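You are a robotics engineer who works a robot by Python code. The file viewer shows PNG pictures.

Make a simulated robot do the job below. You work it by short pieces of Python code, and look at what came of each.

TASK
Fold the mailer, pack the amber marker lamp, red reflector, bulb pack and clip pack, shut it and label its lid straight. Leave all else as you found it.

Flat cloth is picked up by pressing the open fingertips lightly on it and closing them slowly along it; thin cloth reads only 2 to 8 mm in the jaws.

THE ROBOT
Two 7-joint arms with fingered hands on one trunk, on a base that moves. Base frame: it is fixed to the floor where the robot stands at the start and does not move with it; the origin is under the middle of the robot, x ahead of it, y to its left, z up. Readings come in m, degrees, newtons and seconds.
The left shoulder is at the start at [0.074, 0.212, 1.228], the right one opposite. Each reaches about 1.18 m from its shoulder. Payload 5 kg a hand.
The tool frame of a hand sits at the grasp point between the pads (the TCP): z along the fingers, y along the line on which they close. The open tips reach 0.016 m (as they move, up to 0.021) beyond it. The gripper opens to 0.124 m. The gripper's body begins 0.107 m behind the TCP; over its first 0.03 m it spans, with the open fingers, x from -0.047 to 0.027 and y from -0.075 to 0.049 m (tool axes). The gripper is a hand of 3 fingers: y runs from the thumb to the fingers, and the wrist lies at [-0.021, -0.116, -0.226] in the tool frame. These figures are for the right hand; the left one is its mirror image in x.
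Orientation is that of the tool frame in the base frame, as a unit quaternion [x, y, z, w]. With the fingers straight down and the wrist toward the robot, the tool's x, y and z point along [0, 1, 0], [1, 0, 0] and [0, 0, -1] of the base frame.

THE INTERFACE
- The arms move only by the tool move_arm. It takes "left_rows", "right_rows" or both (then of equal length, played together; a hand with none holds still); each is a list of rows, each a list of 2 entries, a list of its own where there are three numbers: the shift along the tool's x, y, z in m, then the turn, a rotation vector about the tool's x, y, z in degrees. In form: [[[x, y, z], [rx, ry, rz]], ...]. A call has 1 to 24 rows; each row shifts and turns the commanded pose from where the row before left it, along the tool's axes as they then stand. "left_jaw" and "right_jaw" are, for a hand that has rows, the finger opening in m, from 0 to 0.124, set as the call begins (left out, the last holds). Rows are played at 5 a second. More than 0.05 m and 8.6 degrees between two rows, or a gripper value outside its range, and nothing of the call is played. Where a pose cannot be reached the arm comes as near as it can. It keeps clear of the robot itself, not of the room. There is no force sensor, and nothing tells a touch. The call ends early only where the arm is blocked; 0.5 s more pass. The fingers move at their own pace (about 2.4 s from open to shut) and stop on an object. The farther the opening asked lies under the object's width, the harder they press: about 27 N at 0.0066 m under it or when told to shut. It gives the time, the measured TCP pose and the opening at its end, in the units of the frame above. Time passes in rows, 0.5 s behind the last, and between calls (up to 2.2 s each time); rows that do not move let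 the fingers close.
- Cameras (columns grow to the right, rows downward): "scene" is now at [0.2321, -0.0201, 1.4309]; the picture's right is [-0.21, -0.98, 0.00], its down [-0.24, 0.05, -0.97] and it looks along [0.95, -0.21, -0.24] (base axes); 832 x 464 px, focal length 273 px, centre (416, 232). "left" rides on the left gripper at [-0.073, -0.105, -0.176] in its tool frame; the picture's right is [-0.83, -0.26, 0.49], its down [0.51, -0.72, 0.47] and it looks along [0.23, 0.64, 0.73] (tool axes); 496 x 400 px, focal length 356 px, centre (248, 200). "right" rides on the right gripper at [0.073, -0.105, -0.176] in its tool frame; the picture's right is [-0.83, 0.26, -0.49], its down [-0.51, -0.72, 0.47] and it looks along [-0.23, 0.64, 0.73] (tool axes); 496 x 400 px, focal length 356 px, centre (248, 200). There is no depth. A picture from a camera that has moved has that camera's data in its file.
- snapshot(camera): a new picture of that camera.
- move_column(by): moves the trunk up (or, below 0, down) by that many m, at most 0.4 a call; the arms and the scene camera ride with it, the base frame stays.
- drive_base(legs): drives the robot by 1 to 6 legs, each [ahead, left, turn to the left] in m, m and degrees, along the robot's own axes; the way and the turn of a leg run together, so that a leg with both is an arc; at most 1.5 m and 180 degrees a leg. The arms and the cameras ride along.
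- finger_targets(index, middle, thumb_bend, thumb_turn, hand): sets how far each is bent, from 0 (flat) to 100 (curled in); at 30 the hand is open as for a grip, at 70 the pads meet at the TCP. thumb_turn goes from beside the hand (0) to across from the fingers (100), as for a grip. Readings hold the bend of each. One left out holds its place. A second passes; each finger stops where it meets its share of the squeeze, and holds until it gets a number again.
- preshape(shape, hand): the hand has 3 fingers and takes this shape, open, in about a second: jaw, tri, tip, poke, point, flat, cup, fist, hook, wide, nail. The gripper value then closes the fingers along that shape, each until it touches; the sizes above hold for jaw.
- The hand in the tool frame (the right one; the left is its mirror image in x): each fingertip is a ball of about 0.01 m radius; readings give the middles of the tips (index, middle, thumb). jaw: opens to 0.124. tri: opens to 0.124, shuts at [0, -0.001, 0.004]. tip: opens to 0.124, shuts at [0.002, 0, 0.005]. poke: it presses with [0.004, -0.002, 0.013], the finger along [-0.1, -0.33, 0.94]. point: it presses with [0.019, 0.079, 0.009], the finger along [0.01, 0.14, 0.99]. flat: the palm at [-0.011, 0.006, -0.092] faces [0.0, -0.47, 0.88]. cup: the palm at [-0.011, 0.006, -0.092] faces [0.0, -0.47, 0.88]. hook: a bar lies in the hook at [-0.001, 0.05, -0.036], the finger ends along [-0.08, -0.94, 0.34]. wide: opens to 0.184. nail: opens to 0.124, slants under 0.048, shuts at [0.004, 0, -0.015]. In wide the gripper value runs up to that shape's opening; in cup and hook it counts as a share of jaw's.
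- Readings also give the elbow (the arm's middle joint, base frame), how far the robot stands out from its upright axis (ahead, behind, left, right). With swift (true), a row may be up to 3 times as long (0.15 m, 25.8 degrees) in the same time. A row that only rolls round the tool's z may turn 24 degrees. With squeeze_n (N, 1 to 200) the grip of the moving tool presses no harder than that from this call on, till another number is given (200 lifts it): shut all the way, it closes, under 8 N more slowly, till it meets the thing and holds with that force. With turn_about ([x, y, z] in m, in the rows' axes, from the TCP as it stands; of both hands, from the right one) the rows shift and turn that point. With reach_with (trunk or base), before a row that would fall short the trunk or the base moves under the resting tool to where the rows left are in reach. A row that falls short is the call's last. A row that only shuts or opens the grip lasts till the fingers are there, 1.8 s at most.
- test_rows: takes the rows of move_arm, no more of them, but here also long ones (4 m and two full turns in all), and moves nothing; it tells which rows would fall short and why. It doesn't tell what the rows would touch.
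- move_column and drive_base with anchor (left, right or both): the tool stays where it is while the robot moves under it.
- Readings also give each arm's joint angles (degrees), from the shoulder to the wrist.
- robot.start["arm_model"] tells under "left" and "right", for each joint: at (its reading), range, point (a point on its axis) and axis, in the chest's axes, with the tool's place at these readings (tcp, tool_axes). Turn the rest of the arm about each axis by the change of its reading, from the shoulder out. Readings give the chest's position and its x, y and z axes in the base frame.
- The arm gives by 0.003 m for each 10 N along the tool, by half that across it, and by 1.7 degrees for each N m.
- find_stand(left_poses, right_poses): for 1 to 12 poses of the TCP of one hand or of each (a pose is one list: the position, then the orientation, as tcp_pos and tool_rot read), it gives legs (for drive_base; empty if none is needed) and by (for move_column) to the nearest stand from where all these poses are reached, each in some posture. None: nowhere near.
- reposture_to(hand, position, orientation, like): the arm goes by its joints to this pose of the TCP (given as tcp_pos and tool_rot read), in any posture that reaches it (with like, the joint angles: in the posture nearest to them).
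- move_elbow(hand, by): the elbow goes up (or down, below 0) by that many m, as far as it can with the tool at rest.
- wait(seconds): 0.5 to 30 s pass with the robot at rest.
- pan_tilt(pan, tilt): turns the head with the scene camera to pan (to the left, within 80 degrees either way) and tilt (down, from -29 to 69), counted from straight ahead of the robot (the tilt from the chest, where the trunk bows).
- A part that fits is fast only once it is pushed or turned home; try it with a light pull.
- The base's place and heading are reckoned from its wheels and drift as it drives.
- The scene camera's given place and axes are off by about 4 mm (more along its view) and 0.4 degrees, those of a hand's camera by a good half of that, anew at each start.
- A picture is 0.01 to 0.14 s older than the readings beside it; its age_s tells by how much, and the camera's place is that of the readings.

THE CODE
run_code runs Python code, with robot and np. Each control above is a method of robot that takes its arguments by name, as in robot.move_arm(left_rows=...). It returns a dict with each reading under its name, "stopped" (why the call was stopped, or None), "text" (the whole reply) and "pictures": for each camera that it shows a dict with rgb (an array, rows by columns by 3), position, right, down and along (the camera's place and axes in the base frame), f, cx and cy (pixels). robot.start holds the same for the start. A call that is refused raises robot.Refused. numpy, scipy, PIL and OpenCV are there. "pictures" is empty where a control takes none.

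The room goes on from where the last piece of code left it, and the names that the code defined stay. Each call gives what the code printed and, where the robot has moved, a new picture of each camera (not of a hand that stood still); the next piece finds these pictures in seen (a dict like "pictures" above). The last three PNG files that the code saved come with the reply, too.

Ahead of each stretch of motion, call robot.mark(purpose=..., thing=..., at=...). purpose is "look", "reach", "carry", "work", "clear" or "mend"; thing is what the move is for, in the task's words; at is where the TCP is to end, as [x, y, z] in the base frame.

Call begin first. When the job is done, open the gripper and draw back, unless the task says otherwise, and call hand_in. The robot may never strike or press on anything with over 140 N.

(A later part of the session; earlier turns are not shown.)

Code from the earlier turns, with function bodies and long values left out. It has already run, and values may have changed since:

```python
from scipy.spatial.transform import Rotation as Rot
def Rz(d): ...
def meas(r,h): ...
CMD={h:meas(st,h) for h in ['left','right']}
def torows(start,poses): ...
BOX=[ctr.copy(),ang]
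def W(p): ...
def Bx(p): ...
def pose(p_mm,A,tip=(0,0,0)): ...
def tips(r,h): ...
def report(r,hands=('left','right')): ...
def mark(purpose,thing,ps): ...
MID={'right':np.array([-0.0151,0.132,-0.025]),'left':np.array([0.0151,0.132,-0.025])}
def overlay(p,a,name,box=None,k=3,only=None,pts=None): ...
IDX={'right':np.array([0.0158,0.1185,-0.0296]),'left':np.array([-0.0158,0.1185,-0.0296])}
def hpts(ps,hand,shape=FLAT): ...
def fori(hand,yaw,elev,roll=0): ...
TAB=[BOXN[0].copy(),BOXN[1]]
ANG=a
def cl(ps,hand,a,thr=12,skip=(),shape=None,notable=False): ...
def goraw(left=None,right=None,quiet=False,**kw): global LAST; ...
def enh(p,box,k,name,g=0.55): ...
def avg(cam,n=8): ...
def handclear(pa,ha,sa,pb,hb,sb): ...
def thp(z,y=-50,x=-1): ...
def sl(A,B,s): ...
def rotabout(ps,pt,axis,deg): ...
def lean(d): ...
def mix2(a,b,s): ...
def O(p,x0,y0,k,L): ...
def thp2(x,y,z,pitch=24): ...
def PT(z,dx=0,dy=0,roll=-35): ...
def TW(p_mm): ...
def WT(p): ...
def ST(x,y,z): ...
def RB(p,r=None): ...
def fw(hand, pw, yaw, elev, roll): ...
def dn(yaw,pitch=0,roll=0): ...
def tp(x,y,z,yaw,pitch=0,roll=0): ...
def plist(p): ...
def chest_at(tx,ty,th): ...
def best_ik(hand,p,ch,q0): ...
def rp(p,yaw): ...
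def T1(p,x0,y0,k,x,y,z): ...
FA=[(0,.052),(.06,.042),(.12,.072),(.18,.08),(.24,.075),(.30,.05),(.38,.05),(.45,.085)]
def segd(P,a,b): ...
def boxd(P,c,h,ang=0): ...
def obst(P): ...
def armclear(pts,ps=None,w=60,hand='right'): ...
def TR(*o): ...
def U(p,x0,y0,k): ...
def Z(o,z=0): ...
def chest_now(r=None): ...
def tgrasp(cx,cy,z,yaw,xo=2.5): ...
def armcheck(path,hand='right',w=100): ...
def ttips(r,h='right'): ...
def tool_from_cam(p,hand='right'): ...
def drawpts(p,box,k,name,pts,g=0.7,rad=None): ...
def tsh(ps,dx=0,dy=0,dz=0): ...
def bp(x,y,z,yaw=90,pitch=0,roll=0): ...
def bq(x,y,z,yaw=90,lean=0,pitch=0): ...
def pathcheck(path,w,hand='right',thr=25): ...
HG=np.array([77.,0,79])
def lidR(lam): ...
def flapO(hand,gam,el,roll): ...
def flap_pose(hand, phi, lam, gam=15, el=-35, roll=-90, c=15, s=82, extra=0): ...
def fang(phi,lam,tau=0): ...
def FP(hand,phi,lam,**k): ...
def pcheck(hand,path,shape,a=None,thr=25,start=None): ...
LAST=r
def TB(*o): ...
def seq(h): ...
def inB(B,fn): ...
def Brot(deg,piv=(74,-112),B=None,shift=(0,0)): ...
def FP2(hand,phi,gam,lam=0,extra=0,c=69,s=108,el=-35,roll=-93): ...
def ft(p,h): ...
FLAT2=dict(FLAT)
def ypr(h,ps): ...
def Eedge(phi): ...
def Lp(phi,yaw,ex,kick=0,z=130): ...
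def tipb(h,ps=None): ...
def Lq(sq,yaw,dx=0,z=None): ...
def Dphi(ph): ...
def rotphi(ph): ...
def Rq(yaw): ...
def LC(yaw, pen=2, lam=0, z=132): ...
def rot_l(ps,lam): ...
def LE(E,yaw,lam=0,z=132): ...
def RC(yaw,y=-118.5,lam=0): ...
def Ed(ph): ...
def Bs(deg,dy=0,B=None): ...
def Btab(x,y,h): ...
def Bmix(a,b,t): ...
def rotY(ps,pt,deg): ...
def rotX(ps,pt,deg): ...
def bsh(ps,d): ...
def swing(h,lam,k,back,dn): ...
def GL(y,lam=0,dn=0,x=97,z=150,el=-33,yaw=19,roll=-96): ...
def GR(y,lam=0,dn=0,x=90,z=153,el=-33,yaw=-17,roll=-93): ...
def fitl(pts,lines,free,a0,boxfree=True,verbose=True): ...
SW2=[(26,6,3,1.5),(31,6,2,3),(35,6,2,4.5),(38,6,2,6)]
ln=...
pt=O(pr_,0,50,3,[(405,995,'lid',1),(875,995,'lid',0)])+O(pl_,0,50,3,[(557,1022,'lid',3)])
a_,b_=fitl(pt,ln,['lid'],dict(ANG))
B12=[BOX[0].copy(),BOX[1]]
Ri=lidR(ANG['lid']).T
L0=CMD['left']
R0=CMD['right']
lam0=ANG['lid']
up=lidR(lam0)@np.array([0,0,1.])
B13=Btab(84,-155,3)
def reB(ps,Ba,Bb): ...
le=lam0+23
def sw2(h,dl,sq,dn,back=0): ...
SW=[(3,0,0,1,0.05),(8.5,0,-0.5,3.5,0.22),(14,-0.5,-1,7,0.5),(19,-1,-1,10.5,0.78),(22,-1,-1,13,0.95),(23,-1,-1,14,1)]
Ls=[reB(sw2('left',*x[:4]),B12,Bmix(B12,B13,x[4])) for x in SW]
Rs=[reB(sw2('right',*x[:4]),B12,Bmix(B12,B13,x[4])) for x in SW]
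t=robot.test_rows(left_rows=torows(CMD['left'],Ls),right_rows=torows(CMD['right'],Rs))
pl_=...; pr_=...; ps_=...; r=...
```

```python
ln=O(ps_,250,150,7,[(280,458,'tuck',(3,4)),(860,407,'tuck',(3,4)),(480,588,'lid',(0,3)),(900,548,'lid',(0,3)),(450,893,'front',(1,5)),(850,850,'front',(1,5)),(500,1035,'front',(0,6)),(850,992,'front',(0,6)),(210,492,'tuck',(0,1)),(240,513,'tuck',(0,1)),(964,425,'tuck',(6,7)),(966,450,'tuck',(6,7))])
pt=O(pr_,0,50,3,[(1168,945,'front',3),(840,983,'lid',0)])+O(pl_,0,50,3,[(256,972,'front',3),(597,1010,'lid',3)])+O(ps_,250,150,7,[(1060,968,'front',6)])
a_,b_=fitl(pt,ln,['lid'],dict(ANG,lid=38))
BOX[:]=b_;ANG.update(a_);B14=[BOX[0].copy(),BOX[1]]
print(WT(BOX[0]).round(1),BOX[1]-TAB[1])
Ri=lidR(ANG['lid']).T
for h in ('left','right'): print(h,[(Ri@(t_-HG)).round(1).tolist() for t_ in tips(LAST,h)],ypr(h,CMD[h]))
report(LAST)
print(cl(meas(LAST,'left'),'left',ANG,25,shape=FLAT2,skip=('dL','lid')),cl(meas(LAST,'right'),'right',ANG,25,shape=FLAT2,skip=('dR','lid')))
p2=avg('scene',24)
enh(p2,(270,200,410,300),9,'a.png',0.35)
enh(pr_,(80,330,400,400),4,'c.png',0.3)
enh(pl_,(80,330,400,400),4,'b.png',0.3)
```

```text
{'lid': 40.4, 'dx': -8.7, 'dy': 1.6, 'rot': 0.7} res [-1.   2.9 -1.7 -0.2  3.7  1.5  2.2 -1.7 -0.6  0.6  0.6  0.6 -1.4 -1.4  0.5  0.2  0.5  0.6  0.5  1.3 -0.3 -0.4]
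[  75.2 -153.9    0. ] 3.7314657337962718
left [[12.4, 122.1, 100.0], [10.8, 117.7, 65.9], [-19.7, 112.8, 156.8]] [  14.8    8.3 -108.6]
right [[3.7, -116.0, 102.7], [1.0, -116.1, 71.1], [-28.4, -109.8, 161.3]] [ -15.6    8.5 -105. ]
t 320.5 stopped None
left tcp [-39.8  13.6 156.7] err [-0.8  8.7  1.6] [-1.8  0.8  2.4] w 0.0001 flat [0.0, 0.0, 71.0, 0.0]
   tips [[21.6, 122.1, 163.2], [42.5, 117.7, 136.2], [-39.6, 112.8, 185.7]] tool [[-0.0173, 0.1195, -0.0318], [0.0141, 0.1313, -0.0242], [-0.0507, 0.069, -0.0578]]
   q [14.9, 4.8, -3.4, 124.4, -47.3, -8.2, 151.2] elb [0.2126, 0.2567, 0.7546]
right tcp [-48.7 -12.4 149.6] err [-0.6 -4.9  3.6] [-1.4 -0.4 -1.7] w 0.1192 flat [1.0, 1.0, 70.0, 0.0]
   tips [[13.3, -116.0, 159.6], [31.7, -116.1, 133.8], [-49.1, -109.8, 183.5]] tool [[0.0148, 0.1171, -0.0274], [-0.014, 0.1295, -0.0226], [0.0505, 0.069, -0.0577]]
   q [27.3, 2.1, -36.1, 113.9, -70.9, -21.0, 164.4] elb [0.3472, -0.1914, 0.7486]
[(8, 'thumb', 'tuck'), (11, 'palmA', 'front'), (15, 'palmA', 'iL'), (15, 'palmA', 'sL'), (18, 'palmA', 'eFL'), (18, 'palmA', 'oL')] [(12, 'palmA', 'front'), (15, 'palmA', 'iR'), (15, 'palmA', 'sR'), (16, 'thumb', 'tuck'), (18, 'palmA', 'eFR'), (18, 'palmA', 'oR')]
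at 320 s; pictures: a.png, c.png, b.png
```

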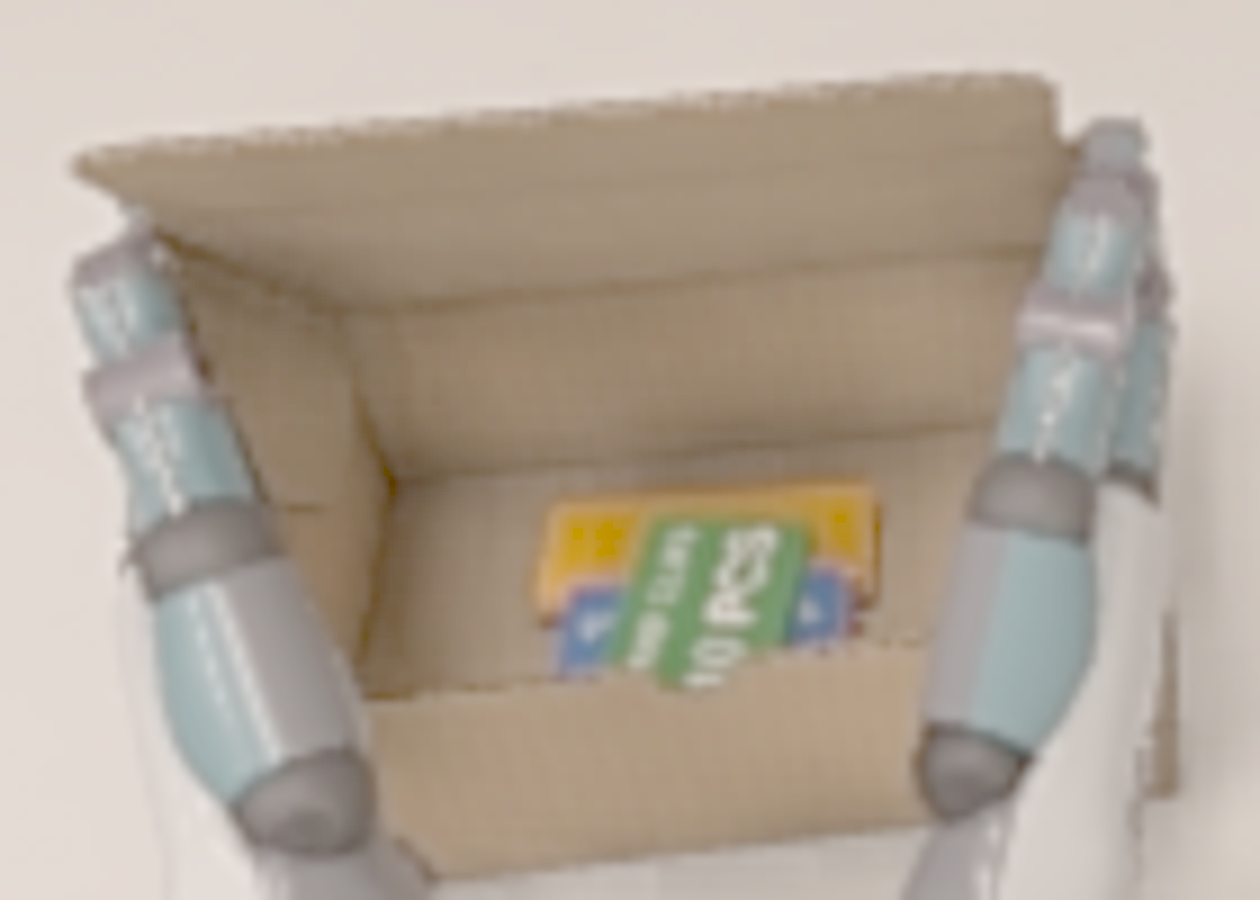

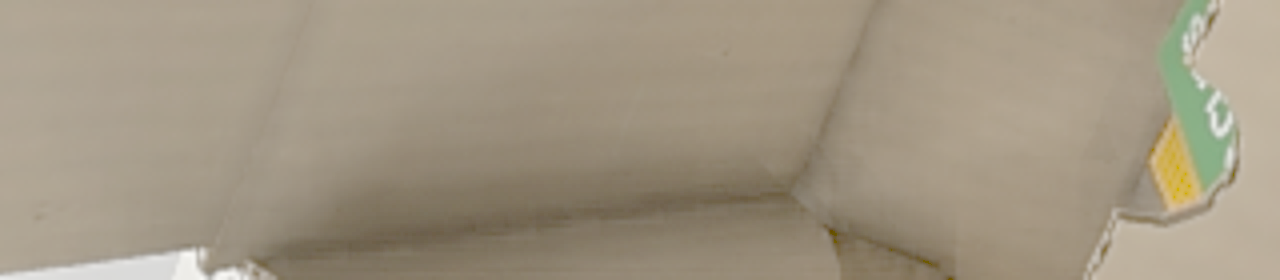

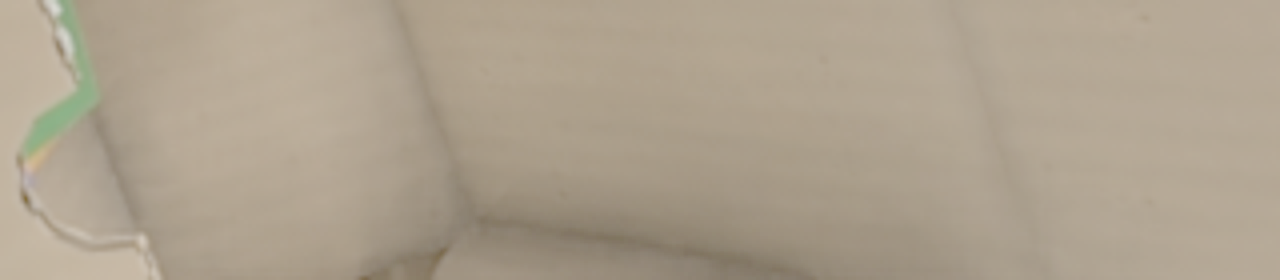

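```python
print(FA)
L0=CMD['left'];R0=CMD['right'];lam0=ANG['lid']=40;up=lidR(lam0)@np.array([0,0,1.]);nrm=lidR(lam0)@np.array([1.,0,0])
def rotAx(ps,pt,ax,deg):
    c=W(np.array(pt)/1000);R=Rot.from_rotvec(np.radians(deg)*(Rz(BOX[1])@np.array(ax))).as_matrix();return (c+R@(ps[0]-c),R@ps[1])
def Yp(al,adv=0,rel=0,dl=0,rb=0):
    p=rotAx(L0,HG+[0,111,0]+nrm*1,up,-al)
    e=p[1]@np.array([0,0.88,0.47]);n_=p[1]@np.array([0,-0.47,0.88])
    p=(p[0]+(e*adv-n_*rel)/1000,p[1])
    return rot_l(rotY(p,HG+up*85,-rb),dl)
for x in [(8,),(16,),(32,),(48,),(56,5,3),(70,20,8,6,4),(80,35,10,16,14),(85,40,10,26,24)]:
    p=Yp(*x);l_=lam0+(x[3] if len(x)>3 else 0);Ri=lidR(l_).T
    print(x,ypr('left',p),[(Ri@(Bx(p[0]+p[1]@t_)*1000-HG)).round().tolist() for t_ in (IDX['left'],MID['left'])],cl(p,'left',fang(91,l_),12,shape=FLAT2))
```

```text
[(0, 0.052), (0.06, 0.042), (0.12, 0.072), (0.18, 0.08), (0.24, 0.075), (0.3, 0.05), (0.38, 0.05), (0.45, 0.085)]
(8,) [   7.9    9.3 -103.5] [[12.0, 107.0, 91.0], [9.0, 104.0, 57.0]] [(-11, 'idx', 'dL'), (-11, 'mid', 'dL'), (-9, 'mid', 'lid'), (-8, 'idx', 'lid'), (2, 'palmA', 'dL'), (2, 'thumb', 'dL')]
(16,) [  0.9   9.7 -98.3] [[12.0, 105.0, 91.0], [8.0, 103.0, 57.0]] [(-10, 'idx', 'dL'), (-10, 'mid', 'dL'), (-10, 'mid', 'lid'), (-8, 'idx', 'lid'), (1, 'thumb', 'dL'), (4, 'palmA', 'dL')]
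(32,) [-13.1   8.6 -88. ] [[9.0, 102.0, 91.0], [6.0, 101.0, 57.0]] [(-10, 'idx', 'dL'), (-9, 'mid', 'dL'), (-9, 'mid', 'lid'), (-7, 'idx', 'lid'), (3, 'thumb', 'dL'), (8, 'thumb', 'lid')]
(48,) [-26.5   5.1 -78.3] [[7.0, 100.0, 91.0], [3.0, 101.0, 57.0]] [(-10, 'idx', 'dL'), (-9, 'idx', 'lid'), (-9, 'mid', 'dL'), (-7, 'mid', 'lid'), (5, 'thumb', 'dL'), (9, 'thumb', 'lid')]
(56, 5, 3) [-32.9   2.6 -73.8] [[10.0, 99.0, 88.0], [6.0, 100.0, 55.0]] [(-9, 'idx', 'dL'), (-9, 'idx', 'lid'), (-9, 'mid', 'lid'), (-8, 'mid', 'dL'), (3, 'thumb', 'dL'), (5, 'thumb', 'lid')]
(70, 20, 8, 6, 4) [-43.6  -1.6 -65.4] [[18.0, 90.0, 79.0], [12.0, 92.0, 45.0]] [(-6, 'mid', 'dL'), (-6, 'mid', 'lid'), (-1, 'idx', 'dL'), (-1, 'idx', 'lid'), (0, 'thumb', 'dL'), (0, 'thumb', 'lid')]
(80, 35, 10, 16, 14) [-50.7  -6.5 -60.8] [[19.0, 77.0, 67.0], [7.0, 79.0, 35.0]] [(-7, 'mid', 'dL'), (-7, 'mid', 'lid'), (4, 'idx', 'dL'), (4, 'idx', 'lid'), (8, 'thumb', 'dL'), (8, 'thumb', 'lid')]
(85, 40, 10, 26, 24) [-54.2  -9.1 -58.8] [[13.0, 71.0, 63.0], [-3.0, 74.0, 33.0]] [(-9, 'mid', 'dL'), (-9, 'mid', 'lid'), (3, 'idx', 'lid'), (4, 'idx', 'dL')]
at 320 s; pictures: none, as the robot has not moved
```

```python
con={};offs={}
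for h,sy in (('left',1),('right',-1)):
    m=meas(LAST,h);ti=tips(LAST,h)[0];tl_=lidR(lam0).T@(ti-HG)
    s_c=tl_[2]+(7 if h=='left' else 2)
    cw=W((HG+lidR(lam0)@np.array([1,sy*110,s_c]))/1000)
    con[h]=m[1].T@(cw-m[0])
    cc=lidR(lam0).T@(Bx(CMD[h][0]+CMD[h][1]@con[h])*1000-HG)
    offs[h]=(np.array([1,sy*110,s_c]),cc-np.array([1,sy*110,s_c]));print(h,con[h].round(4),offs[h],ypr(h,CMD[h]))
def Xp(h,lam,yaw,el,roll,k=1,dd=0,real=False):
    base,o=offs[h];c=base+(0 if real else np.array([0,o[1]*k,-2]))+[dd,0,0]
    return pose(HG+lidR(lam)@c,fori(h,yaw,el,roll),con[h])
for lam,yw,el,ro in [(40,15,8.4,-107),(50,3,6,-92),(62,-12,3,-72),(62,-12,10,-80),(62,-15,0,-65),(62,-20,5,-70)]:
    for h,sy in (('left',1),('right',-1)):
        p=Xp(h,lam,sy*yw,el,ro,real=True);Ri=lidR(lam).T
        print(lam,yw,el,ro,h,[(Ri@(Bx(p[0]+p[1]@t_)*1000-HG)).round().tolist() for t_ in (IDX[h],MID[h])],cl(p,h,fang(91,lam),14,shape=FLAT2))
```

```text
left [-0.016   0.1019 -0.0323] (array([  1.        , 110.        , 107.07601594]), array([  0.62770094, -10.86592434,  -7.01387292])) [  14.8    8.3 -108.6]
right [ 0.0146  0.1109 -0.025 ] (array([   1.        , -110.        ,  104.71291045]), array([-1.13392108,  6.59699552, -7.22779915])) [ -15.6    8.5 -105. ]
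40 15 8.4 -107 left [[12.0, 119.0, 98.0], [9.0, 117.0, 65.0]] [(-9, 'mid', 'dL'), (-6, 'idx', 'dL'), (-3, 'mid', 'lid'), (-2, 'idx', 'lid'), (1, 'palmA', 'dL'), (8, 'thumb', 'dL')]
40 15 8.4 -107 right [[3.0, -119.0, 103.0], [-0.0, -117.0, 69.0]] [(-9, 'mid', 'dR'), (-5, 'idx', 'dR'), (-3, 'mid', 'lid'), (-1, 'idx', 'lid'), (11, 'palmA', 'dR'), (12, 'palmA', 'front')]
50 3 6 -92 left [[12.0, 116.0, 96.0], [1.0, 118.0, 64.0]] [(-2, 'idx', 'dL'), (-2, 'idx', 'lid'), (-2, 'mid', 'dL'), (-2, 'mid', 'lid'), (-1, 'thumb', 'tuck'), (1, 'thumb', 'lid')]
50 3 6 -92 right [[5.0, -118.0, 103.0], [-7.0, -120.0, 71.0]] [(-1, 'idx', 'dR'), (-1, 'idx', 'lid'), (0, 'mid', 'dR'), (2, 'mid', 'lid'), (5, 'thumb', 'tuck'), (10, 'thumb', 'lid')]
62 -12 3 -72 left [[11.0, 112.0, 94.0], [-6.0, 120.0, 65.0]] [(-1, 'idx', 'dL'), (-1, 'idx', 'lid'), (0, 'mid', 'dL'), (0, 'thumb', 'tuck'), (1, 'mid', 'lid'), (3, 'thumb', 'lid')]
62 -12 3 -72 right [[7.0, -116.0, 101.0], [-9.0, -124.0, 73.0]] [(-1, 'idx', 'dR'), (-1, 'idx', 'lid'), (3, 'thumb', 'tuck'), (4, 'mid', 'dR'), (7, 'mid', 'lid'), (9, 'thumb', 'lid')]
62 -12 10 -80 left [[12.0, 112.0, 94.0], [-3.0, 116.0, 64.0]] [(-4, 'mid', 'dL'), (-4, 'mid', 'lid'), (-1, 'idx', 'dL'), (-1, 'idx', 'lid'), (3, 'thumb', 'lid'), (4, 'thumb', 'tuck')]
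62 -12 10 -80 right [[7.0, -116.0, 101.0], [-8.0, -120.0, 71.0]] [(-1, 'idx', 'dR'), (-1, 'idx', 'lid'), (0, 'mid', 'dR'), (3, 'mid', 'lid'), (7, 'thumb', 'tuck'), (10, 'thumb', 'lid')]
62 -15 0 -65 left [[11.0, 111.0, 93.0], [-5.0, 122.0, 65.0]] [(-1, 'idx', 'dL'), (-1, 'idx', 'lid'), (-1, 'thumb', 'tuck'), (2, 'mid', 'dL'), (3, 'mid', 'lid'), (4, 'thumb', 'lid')]
62 -15 0 -65 right [[8.0, -115.0, 101.0], [-8.0, -126.0, 73.0]] [(-1, 'idx', 'dR'), (-1, 'idx', 'lid'), (2, 'thumb', 'tuck'), (6, 'mid', 'dR'), (8, 'mid', 'lid'), (9, 'thumb', 'lid')]
62 -20 5 -70 left [[11.0, 109.0, 94.0], [-3.0, 116.0, 64.0]] [(-4, 'mid', 'dL'), (-4, 'mid', 'lid'), (-1, 'idx', 'dL'), (-1, 'idx', 'lid'), (4, 'thumb', 'lid'), (5, 'thumb', 'tuck')]
62 -20 5 -70 right [[8.0, -115.0, 101.0], [-7.0, -121.0, 71.0]] [(-1, 'idx', 'dR'), (-1, 'idx', 'lid'), (1, 'mid', 'dR'), (3, 'mid', 'lid'), (8, 'thumb', 'tuck'), (11, 'thumb', 'lid')]
at 320 s; pictures: none, as the robot has not moved
```

```python
def Xp(h,lam,yaw,el,roll,k=1,dd=0,rad=-3,real=False):
    base,o=offs[h];c=base+(0 if real else np.array([0,o[1]*k,rad]))+[dd,0,0]
    return pose(HG+lidR(lam)@c,fori(h,yaw,el,roll),con[h])
XS=[(40.5,8.5,8.5,-104,1,0.5,-6),(43,2,9,-99,1,1,-4.5),(47,-4.5,9,-94,0.95,1.5,-3.5),(52,-10.5,8.5,-88,0.9,2,-3),(57,-15,7.5,-81.5,0.85,2.5,-3),(61.5,-18,6,-75,0.85,3,-3),(64,-19.5,4.5,-69,0.85,3,-3)]
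Lx=[Xp('left',x[0],x[1],*x[2:]) for x in XS];Rx_=[Xp('right',x[0],-x[1],x[2],x[3]+2,*x[4:]) for x in XS]
for x in XS:
    for h,sy in (('left',1),('right',-1)):
        p=Xp(h,x[0],sy*x[1],x[2],x[3]+(2 if sy<0 else 0),*x[4:],real=True);Ri=lidR(x[0]).T
        print(x[0],h,[(Ri@(Bx(p[0]+p[1]@np.array(t_))*1000-HG)).round().tolist() for t_ in (IDX[h],MID[h],[-sy*0.051,0.069,-0.0578])],cl(p,h,fang(91,x[0]),12,shape=FLAT2,skip=('dL','dR')))
print(np.linalg.norm(np.array(torows(CMD['left'],Lx)),axis=2).round(3).T,np.linalg.norm(np.array(torows(CMD['right'],Rx_)),axis=2).round(3).T)
t=robot.test_rows(left_rows=torows(CMD['left'],Lx),right_rows=torows(CMD['right'],Rx_));print(t['text'][:400])
for h,P_ in (('left',Lx),('right',Rx_)):
    q=np.array(LAST[h+'_joint angles'])
    for p in P_:
        q,e,pts=best_ik(h,p,chest_now(),q)
    print(h,q.round(),round(e,4),'elb',WT(pts[3]).round(),'wr',WT(pts[5]).round(),armclear(pts),[ (WT(W(P[-1]/1000)).round()) for k,(P,r_) in hpts(P_[-1],h,FLAT2).items() if k in('wrist','palmA')])
```

```text
40.5 left [[13.0, 118.0, 98.0], [10.0, 115.0, 64.0], [-18.0, 118.0, 157.0]] [(-4, 'mid', 'lid'), (-2, 'idx', 'lid'), (8, 'thumb', 'lid'), (9, 'thumb', 'tuck')]
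40.5 right [[4.0, -118.0, 103.0], [0.0, -117.0, 69.0], [-26.0, -118.0, 162.0]] [(-3, 'mid', 'lid'), (-1, 'idx', 'lid')]
43 left [[14.0, 116.0, 97.0], [9.0, 114.0, 64.0], [-14.0, 121.0, 158.0]] [(-5, 'mid', 'lid'), (-2, 'idx', 'lid'), (6, 'thumb', 'lid'), (8, 'thumb', 'tuck')]
43 right [[6.0, -118.0, 103.0], [0.0, -117.0, 69.0], [-22.0, -122.0, 163.0]] [(-3, 'mid', 'lid'), (-1, 'idx', 'lid')]
47 left [[15.0, 114.0, 97.0], [7.0, 113.0, 64.0], [-8.0, 123.0, 159.0]] [(-5, 'mid', 'lid'), (-1, 'idx', 'lid'), (5, 'thumb', 'lid'), (7, 'thumb', 'tuck')]
47 right [[7.0, -117.0, 102.0], [-1.0, -117.0, 69.0], [-16.0, -125.0, 165.0]] [(-3, 'mid', 'lid'), (-1, 'idx', 'lid')]
52 left [[15.0, 112.0, 96.0], [4.0, 112.0, 63.0], [-1.0, 124.0, 159.0]] [(-5, 'mid', 'lid'), (-1, 'idx', 'lid'), (4, 'thumb', 'lid'), (6, 'thumb', 'tuck')]
52 right [[8.0, -117.0, 102.0], [-2.0, -118.0, 69.0], [-8.0, -127.0, 166.0]] [(-2, 'mid', 'lid'), (0, 'idx', 'lid'), (11, 'thumb', 'tuck'), (12, 'thumb', 'lid')]
57 left [[15.0, 111.0, 95.0], [2.0, 113.0, 63.0], [5.0, 123.0, 160.0]] [(-6, 'mid', 'lid'), (0, 'idx', 'lid'), (5, 'thumb', 'lid'), (7, 'thumb', 'tuck')]
57 right [[9.0, -116.0, 101.0], [-3.0, -119.0, 70.0], [-1.0, -127.0, 167.0]] [(0, 'mid', 'lid'), (1, 'idx', 'lid'), (10, 'thumb', 'tuck'), (11, 'thumb', 'lid')]
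61.5 left [[14.0, 110.0, 94.0], [-1.0, 115.0, 64.0], [11.0, 122.0, 160.0]] [(-5, 'mid', 'lid'), (0, 'idx', 'lid'), (6, 'thumb', 'lid'), (7, 'thumb', 'tuck')]
61.5 right [[10.0, -115.0, 101.0], [-4.0, -121.0, 71.0], [6.0, -126.0, 167.0]] [(1, 'idx', 'lid'), (1, 'mid', 'lid'), (9, 'thumb', 'tuck'), (11, 'thumb', 'lid')]
64 left [[14.0, 110.0, 94.0], [-2.0, 117.0, 64.0], [14.0, 119.0, 160.0]] [(-3, 'mid', 'lid'), (1, 'idx', 'lid'), (6, 'thumb', 'tuck'), (7, 'thumb', 'lid')]
64 right [[11.0, -115.0, 101.0], [-4.0, -123.0, 72.0], [10.0, -123.0, 168.0]] [(2, 'idx', 'lid'), (3, 'mid', 'lid'), (8, 'thumb', 'tuck'), (11, 'thumb', 'lid')]
[[0.014 0.017 0.019 0.021 0.019 0.016 0.011]
 [7.233 7.588 7.554 7.827 7.439 6.993 6.233]] [[0.014 0.017 0.02  0.021 0.019 0.016 0.011]
 [7.279 7.588 7.554 7.827 7.439 6.993 6.233]]
every row is in reach
left fingertips at the last pose, as now bent (base frame): [[0.891, 0.337, 0.953], [0.908, 0.345, 0.924], [0.831, 0.33, 0.979]]
right fingertips at the last pose, as now bent (base frame): [[0.931, 0.13, 0.951], [0.951, 0.128, 0.926], [0.876, 0.106, 0.981]]
left [ 10.  59. -10. 125. -38.   0. 156.] 0.0 elb [-555.  349.  154.] wr [-196.   96.   95.] {} [array([-117.,   48.,   95.]), array([-196.,   96.,   96.])]
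right [ 65.  48. -72. 122. -30. -18. 148.] 0.0 elb [-387. -830.  139.] wr [-169. -447.   98.] {} [array([ -96., -388.,   97.]), array([-169., -447.,   99.])]
at 320 s; pictures: scene
```

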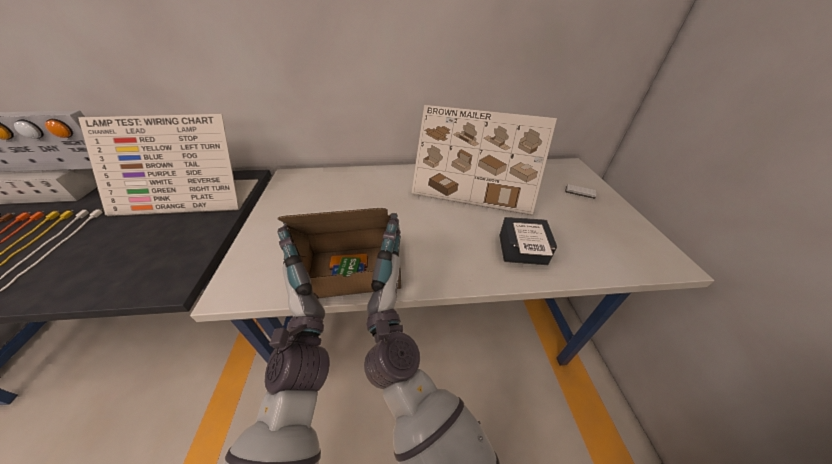

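```python
XS=[(40.3,9.5,8.3,-103,1,0.5,-6),(42,4,8.3,-97,1,1,-4.5),(45,-1.5,8.3,-91.5,0.97,1.5,-3.5),(49,-7,8,-86,0.95,1.5,-3),(53.5,-11.5,7.5,-80.5,0.92,2,-3),(58,-15,6.5,-75,0.9,2,-3),(62,-18,5,-70,0.9,2,-3),(64,-19.5,4,-66,0.9,2,-3)]
Lx=[Xp('left',x[0],x[1],*x[2:]) for x in XS];Rx_=[Xp('right',x[0],-x[1],x[2],x[3]+1,*x[4:]) for x in XS]
mark('work','mailer lid',Lx[-1])
r=goraw(left=Lx,right=Rx_,quiet=True)
ANG.update(lid=62,dL=91,dR=91)
report(r)
ps_=avg('scene');pl_=avg('left');pr_=avg('right')
overlay(ps_,ANG,'a.png',(250,180,430,330),7)
overlay(pl_,ANG,'b.png',None,2)
overlay(pr_,ANG,'c.png',None,2)
```

```text
t 322.7 stopped None
left tcp [-102.2   64.2   75. ] err [ 1.4 -0.1 -1.5] [-0.1 -0.1  0.5] w 0.1192 flat [0.0, 4.0, 32.0, 0.0]
   tips [[1.6, 99.9, 131.1], [17.7, 100.6, 98.4], [-58.2, 108.0, 158.5]] tool [[-0.0168, 0.1183, -0.0305], [0.0165, 0.1252, -0.0173], [-0.0511, 0.0691, -0.0587]]
   q [10.3, 60.1, -10.6, 125.1, -29.5, -1.3, 145.0] elb [0.2098, 0.6324, 0.9842]
right tcp [-111.6  -73.9   76.5] err [-0.1  0.   0.7] [-0.  -0.1 -0.2] w 0.0004 flat [0.0, 3.0, 70.0, 0.0]
   tips [[-6.8, -109.2, 133.7], [8.5, -111.2, 102.4], [-67.4, -115.5, 159.9]] tool [[0.0169, 0.1195, -0.0308], [-0.0152, 0.1261, -0.0188], [0.0505, 0.069, -0.0577]]
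   q [63.2, 47.7, -68.9, 122.0, -21.2, -18.1, 136.6] elb [0.5634, -0.5055, 0.9511]
at 323 s; pictures: scene, right, left, a.png, b.png, c.png
```

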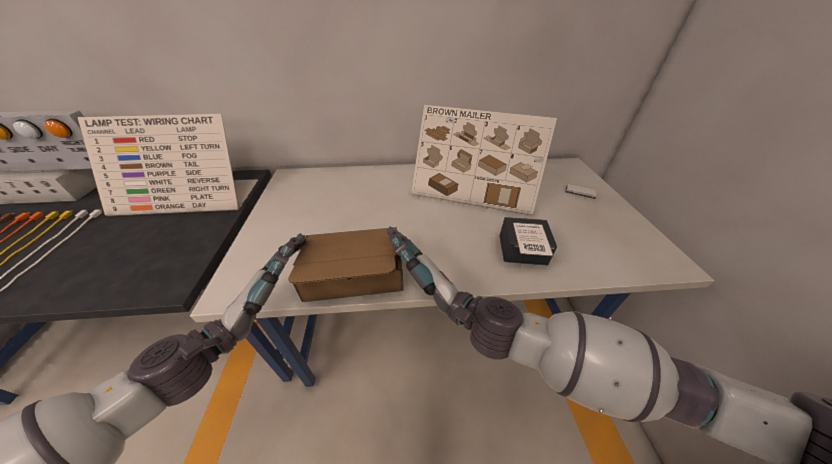

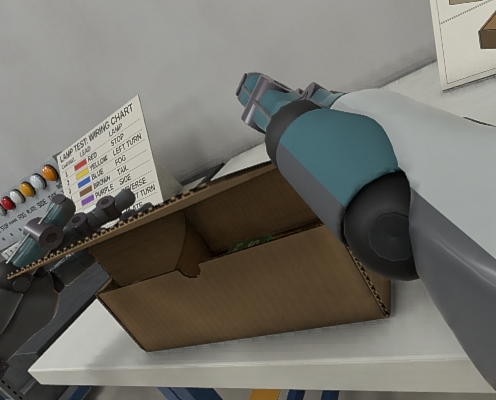

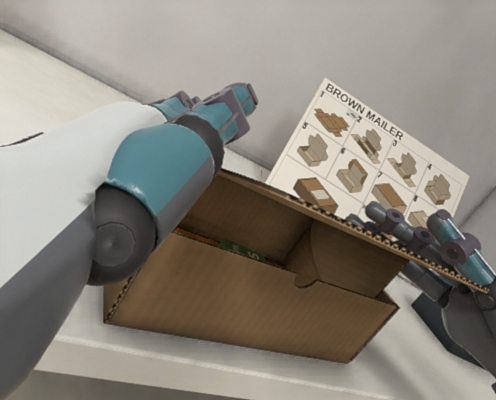

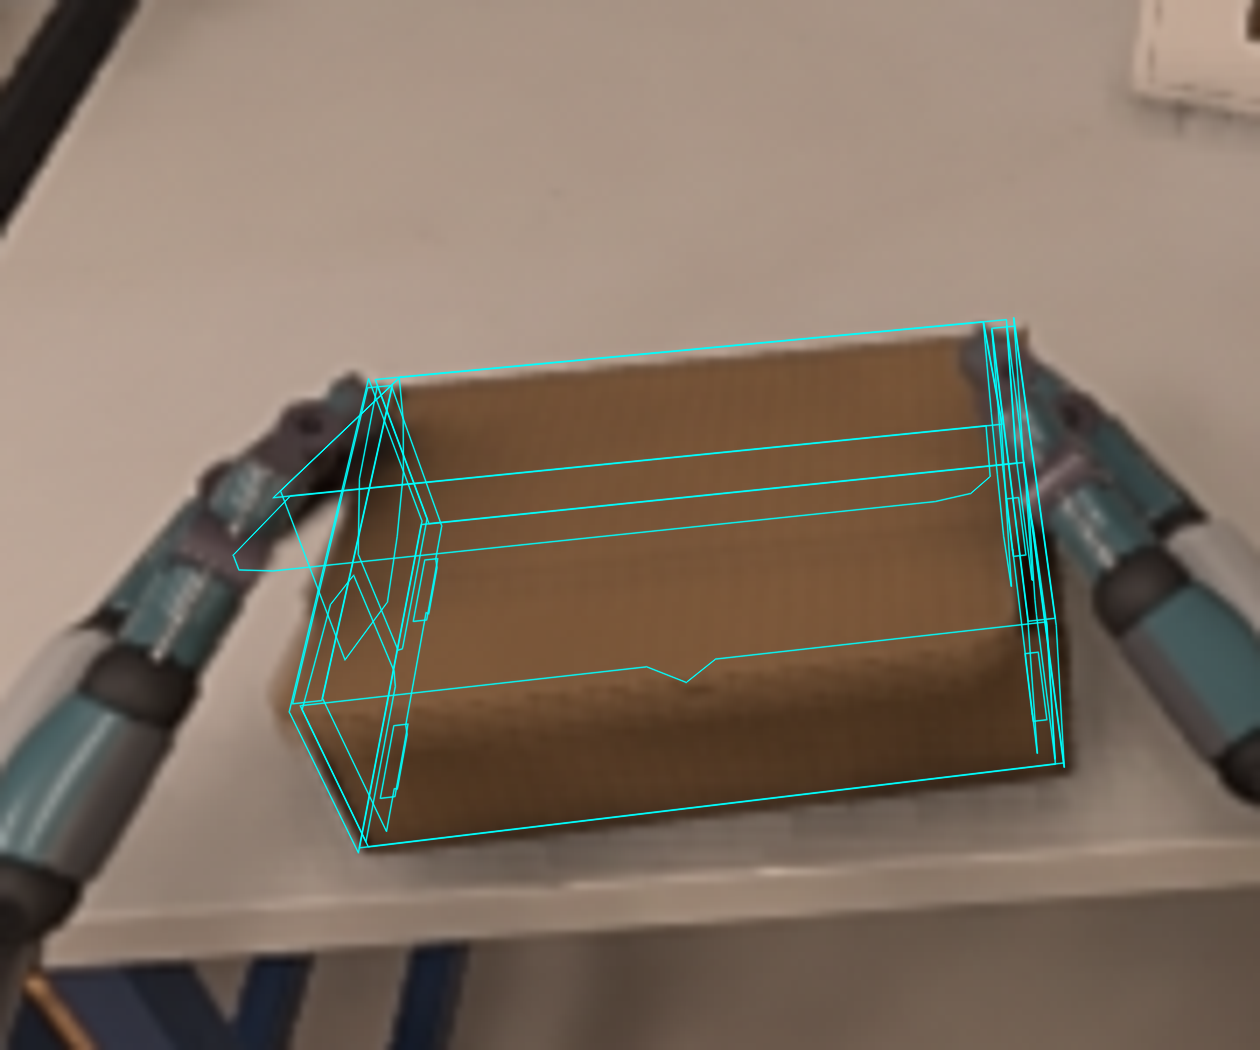

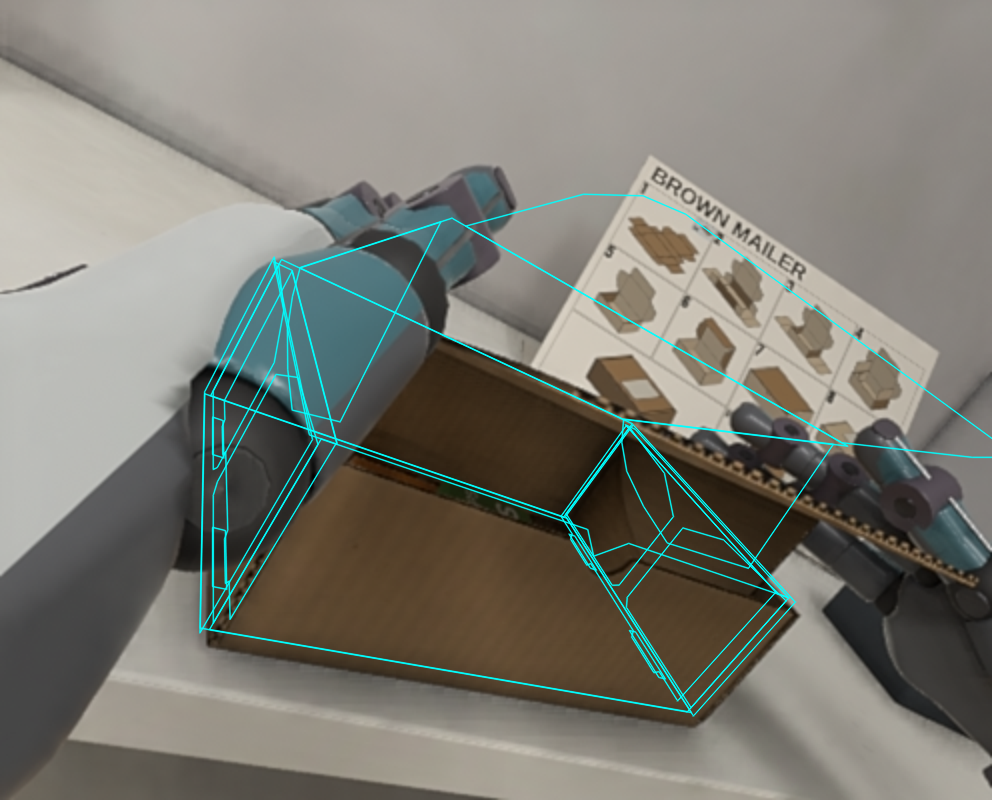

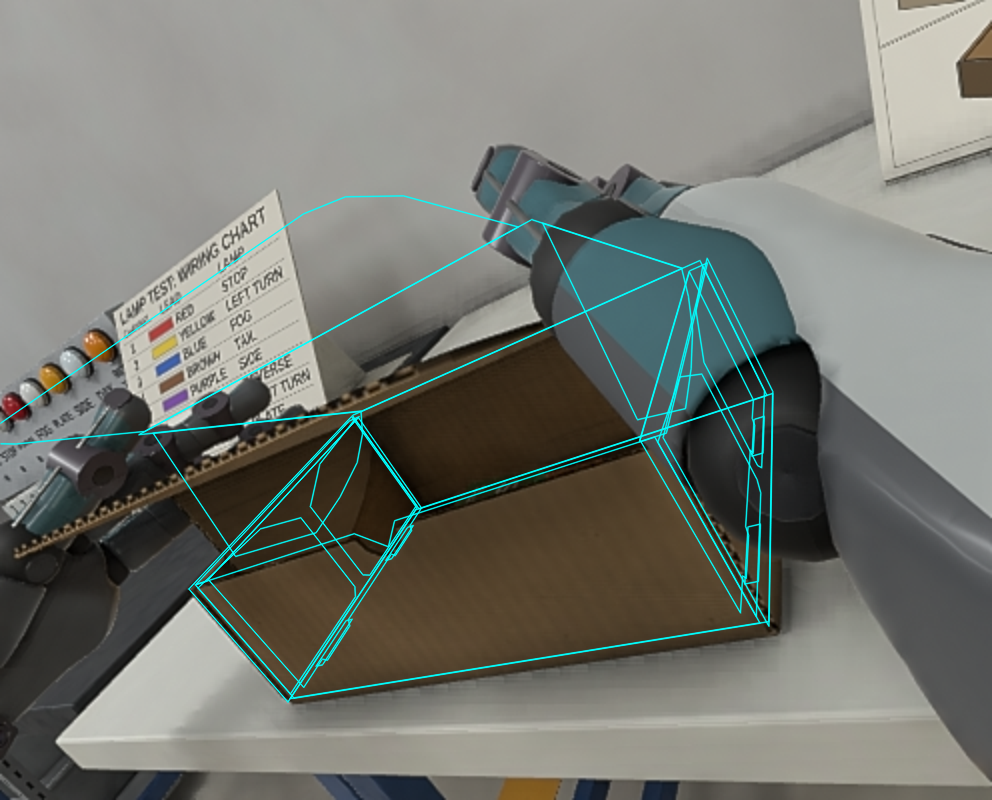

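```python
enh(ps_,(270,210,420,310),9,'a.png',0.5)
enh(pl_,(80,140,496,380),3,'b.png',0.5)
enh(pr_,(0,140,416,380),3,'c.png',0.5)
```

```text
at 323 s; pictures: a.png, b.png, c.png
```

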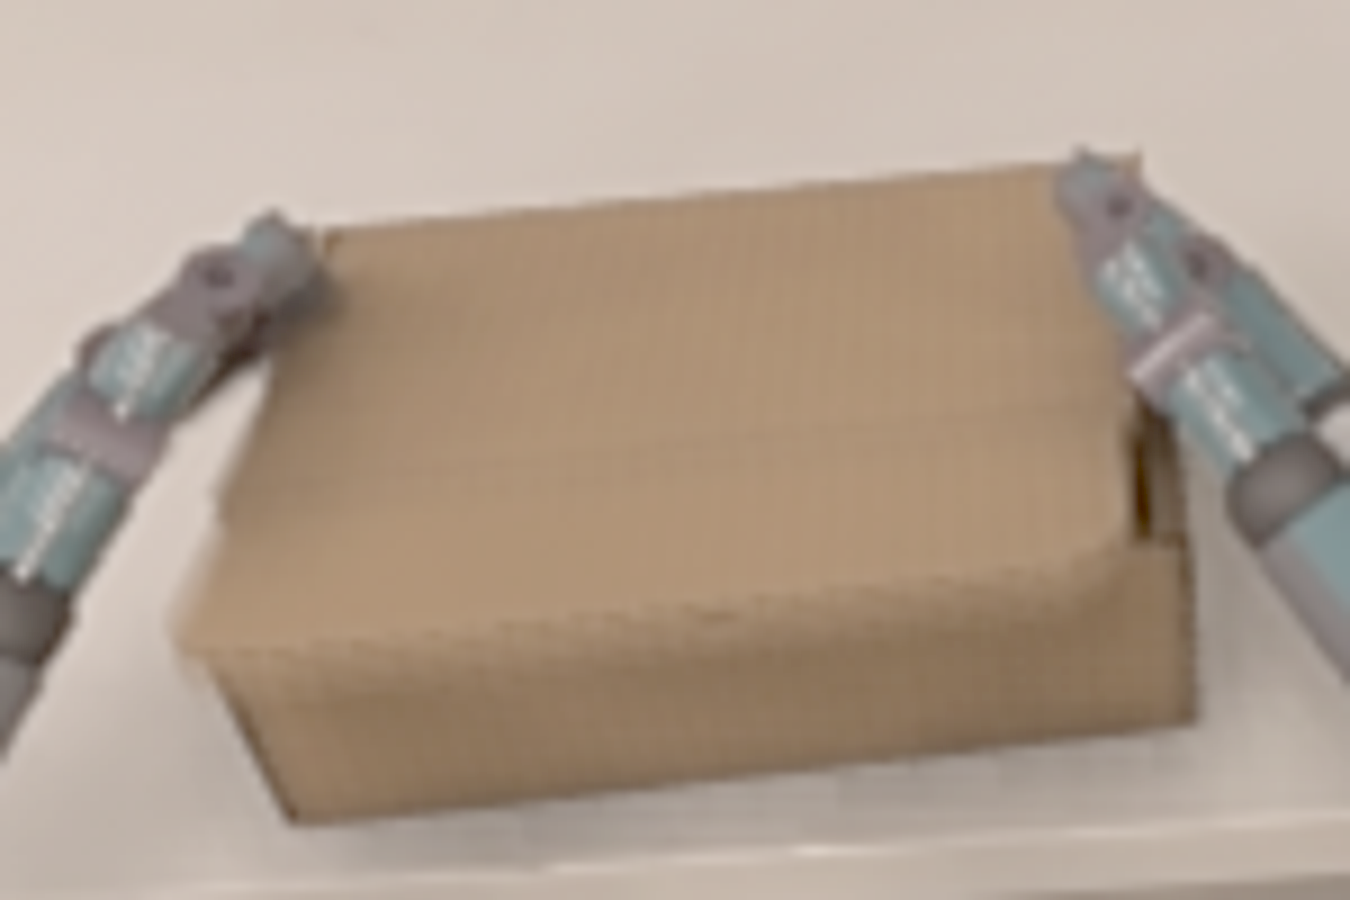

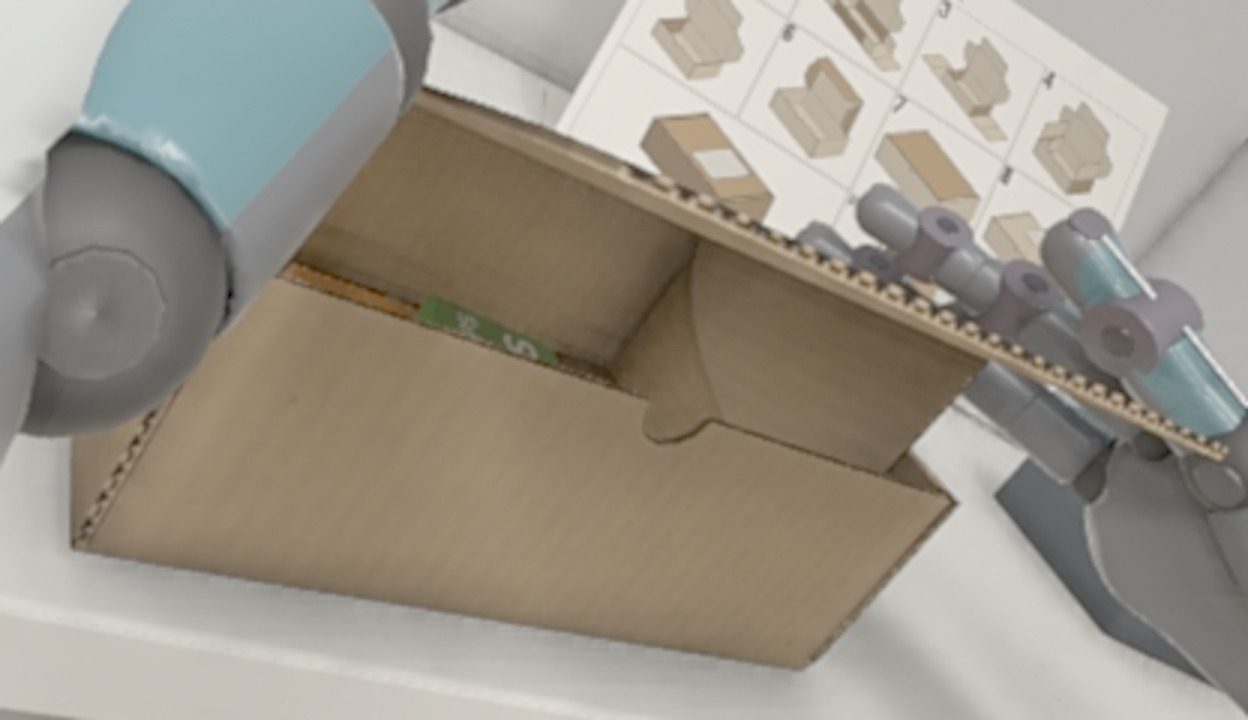

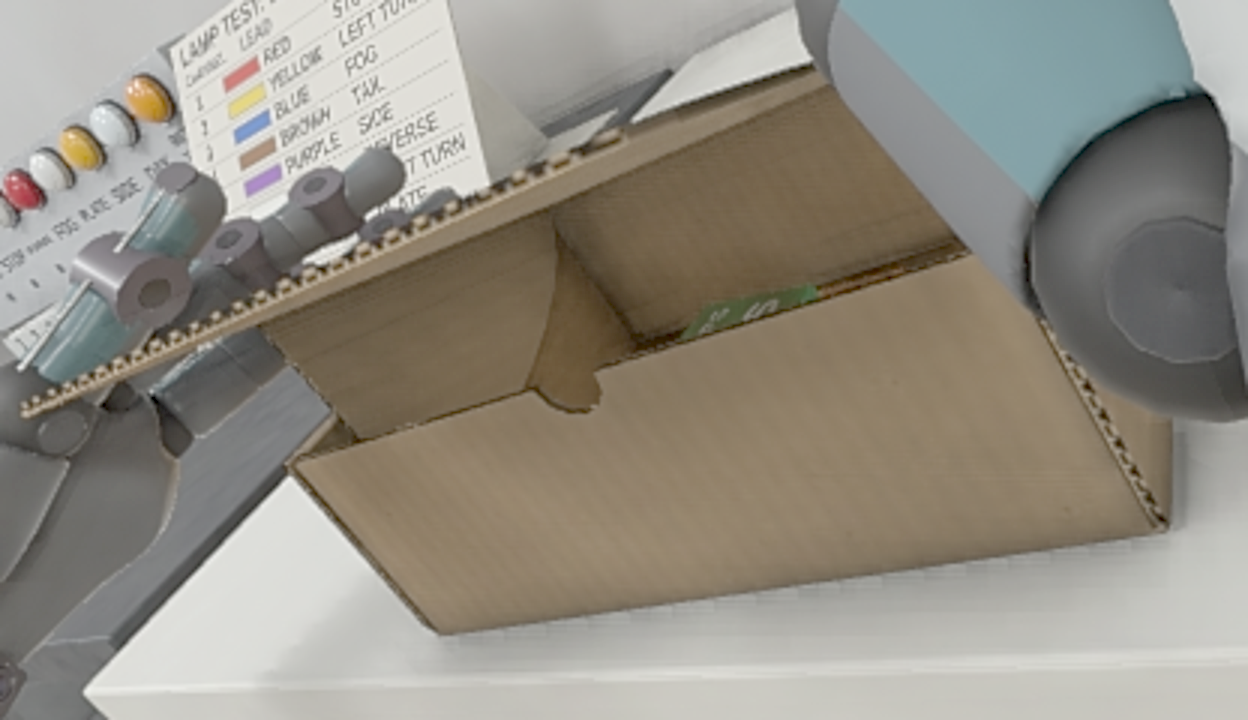

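```python
pt=O(ps_,270,210,9,[(292,827,'front',0),(1197,722,'front',6),(1187,543,'front',5)])
pt+=O(pl_,80,140,3,[(76,549,'front',0),(806,669,'front',6),(955,502,'front',5)])
pt+=O(pr_,0,140,3,[(440,634,'front',0),(1166,531,'front',6),(288,464,'front',1)])
ln=O(ps_,270,210,9,[(380,226,'lid',(0,3)),(1020,168,'lid',(0,3)),(330,476,'lid',(1,2)),(1080,402,'lid',(1,2)),(330,650,'tuck',(3,4)),(1000,572,'tuck',(3,4))])
ln+=O(pl_,80,140,3,[(700,205,'tuck',(3,4)),(1150,418,'tuck',(3,4))])+O(pr_,0,140,3,[(100,380,'tuck',(3,4)),(560,160,'tuck',(3,4))])
a_,b_=fitl(pt,ln,['lid'],dict(ANG,lid=76))
BOX[:]=b_;ANG.update(a_);B15=[BOX[0].copy(),BOX[1]]
print(WT(BOX[0]).round(1),BOX[1]-TAB[1]);report(LAST)
# true size of the front wall by triangulation
uL=U(pl_,80,140,3);uR=U(pr_,0,140,3);uS=U(ps_,270,210,9)
print('FL bottom',TB(uL(76,549),uR(440,634),uS(292,827)),'FR bottom',TB(uL(806,669),uR(1166,531),uS(1197,722)))
print('FR top',TB(uL(955,502),uS(1187,543)),'notch',TB(uL(708,421),uR(600,371)),TB(uL(645,397),uR(528,388)))
print('tuck edge R',TB(uL(1226,455),uS(1120,545)))
overlay(ps_,ANG,'a.png',(270,210,420,310),9)
overlay(pl_,ANG,'b.png',(80,140,496,380),3)
overlay(pr_,ANG,'c.png',(0,140,416,380),3)
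```

```text
{'lid': 73.3, 'dx': -5.1, 'dy': -3.7, 'rot': -0.2} res [ 1.3  0.5 -0.7  0.5 -0.7  0.1  1.6 -0.6  0.  -0.8  0.6 -1.3 -0.1  0.4 -1.3 -0.1  0.1  0.2 -0.6 -0.8  0.9  0.4  0.4  0.8 -1.7 -1.1  0.2  1.3]
[  70.4 -157.9    0. ] 3.5740164683648707
t 322.7 stopped None
left tcp [-97.3  67.6  75. ] err [ 1.4 -0.1 -1.5] [-0.1 -0.1  0.5] w 0.1192 flat [0.0, 4.0, 32.0, 0.0]
   tips [[6.4, 103.6, 131.1], [22.5, 104.3, 98.4], [-53.4, 111.5, 158.5]] tool [[-0.0168, 0.1183, -0.0305], [0.0165, 0.1252, -0.0173], [-0.0511, 0.0691, -0.0587]]
   q [10.3, 60.1, -10.6, 125.1, -29.5, -1.3, 145.0] elb [0.2098, 0.6324, 0.9842]
right tcp [-106.3  -70.5   76.5] err [-0.1  0.   0.7] [-0.  -0.1 -0.2] w 0.0004 flat [0.0, 3.0, 70.0, 0.0]
   tips [[-1.3, -105.6, 133.7], [13.9, -107.4, 102.4], [-62.0, -112.0, 159.9]] tool [[0.0169, 0.1195, -0.0308], [-0.0152, 0.1261, -0.0188], [0.0505, 0.069, -0.0577]]
   q [63.2, 47.7, -68.9, 122.0, -21.2, -18.1, 136.6] elb [0.5634, -0.5055, 0.9511]
FL bottom ([-75.4, 121.6, -1.2], [1.9, 0.8, 1.4]) FR bottom ([-76.2, -121.0, -1.7], [1.4, 0.2, 1.3])
FR top ([-75.7, -121.1, 74.4], [1.4, 1.4]) notch ([-75.3, -10.6, 74.7], [1.4, 1.4]) ([-76.0, 13.4, 76.2], [1.6, 1.6])
tuck edge R ([-128.3, -102.6, 139.3], [1.1, 1.1])
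at 323 s; pictures: a.png, b.png, c.png
```

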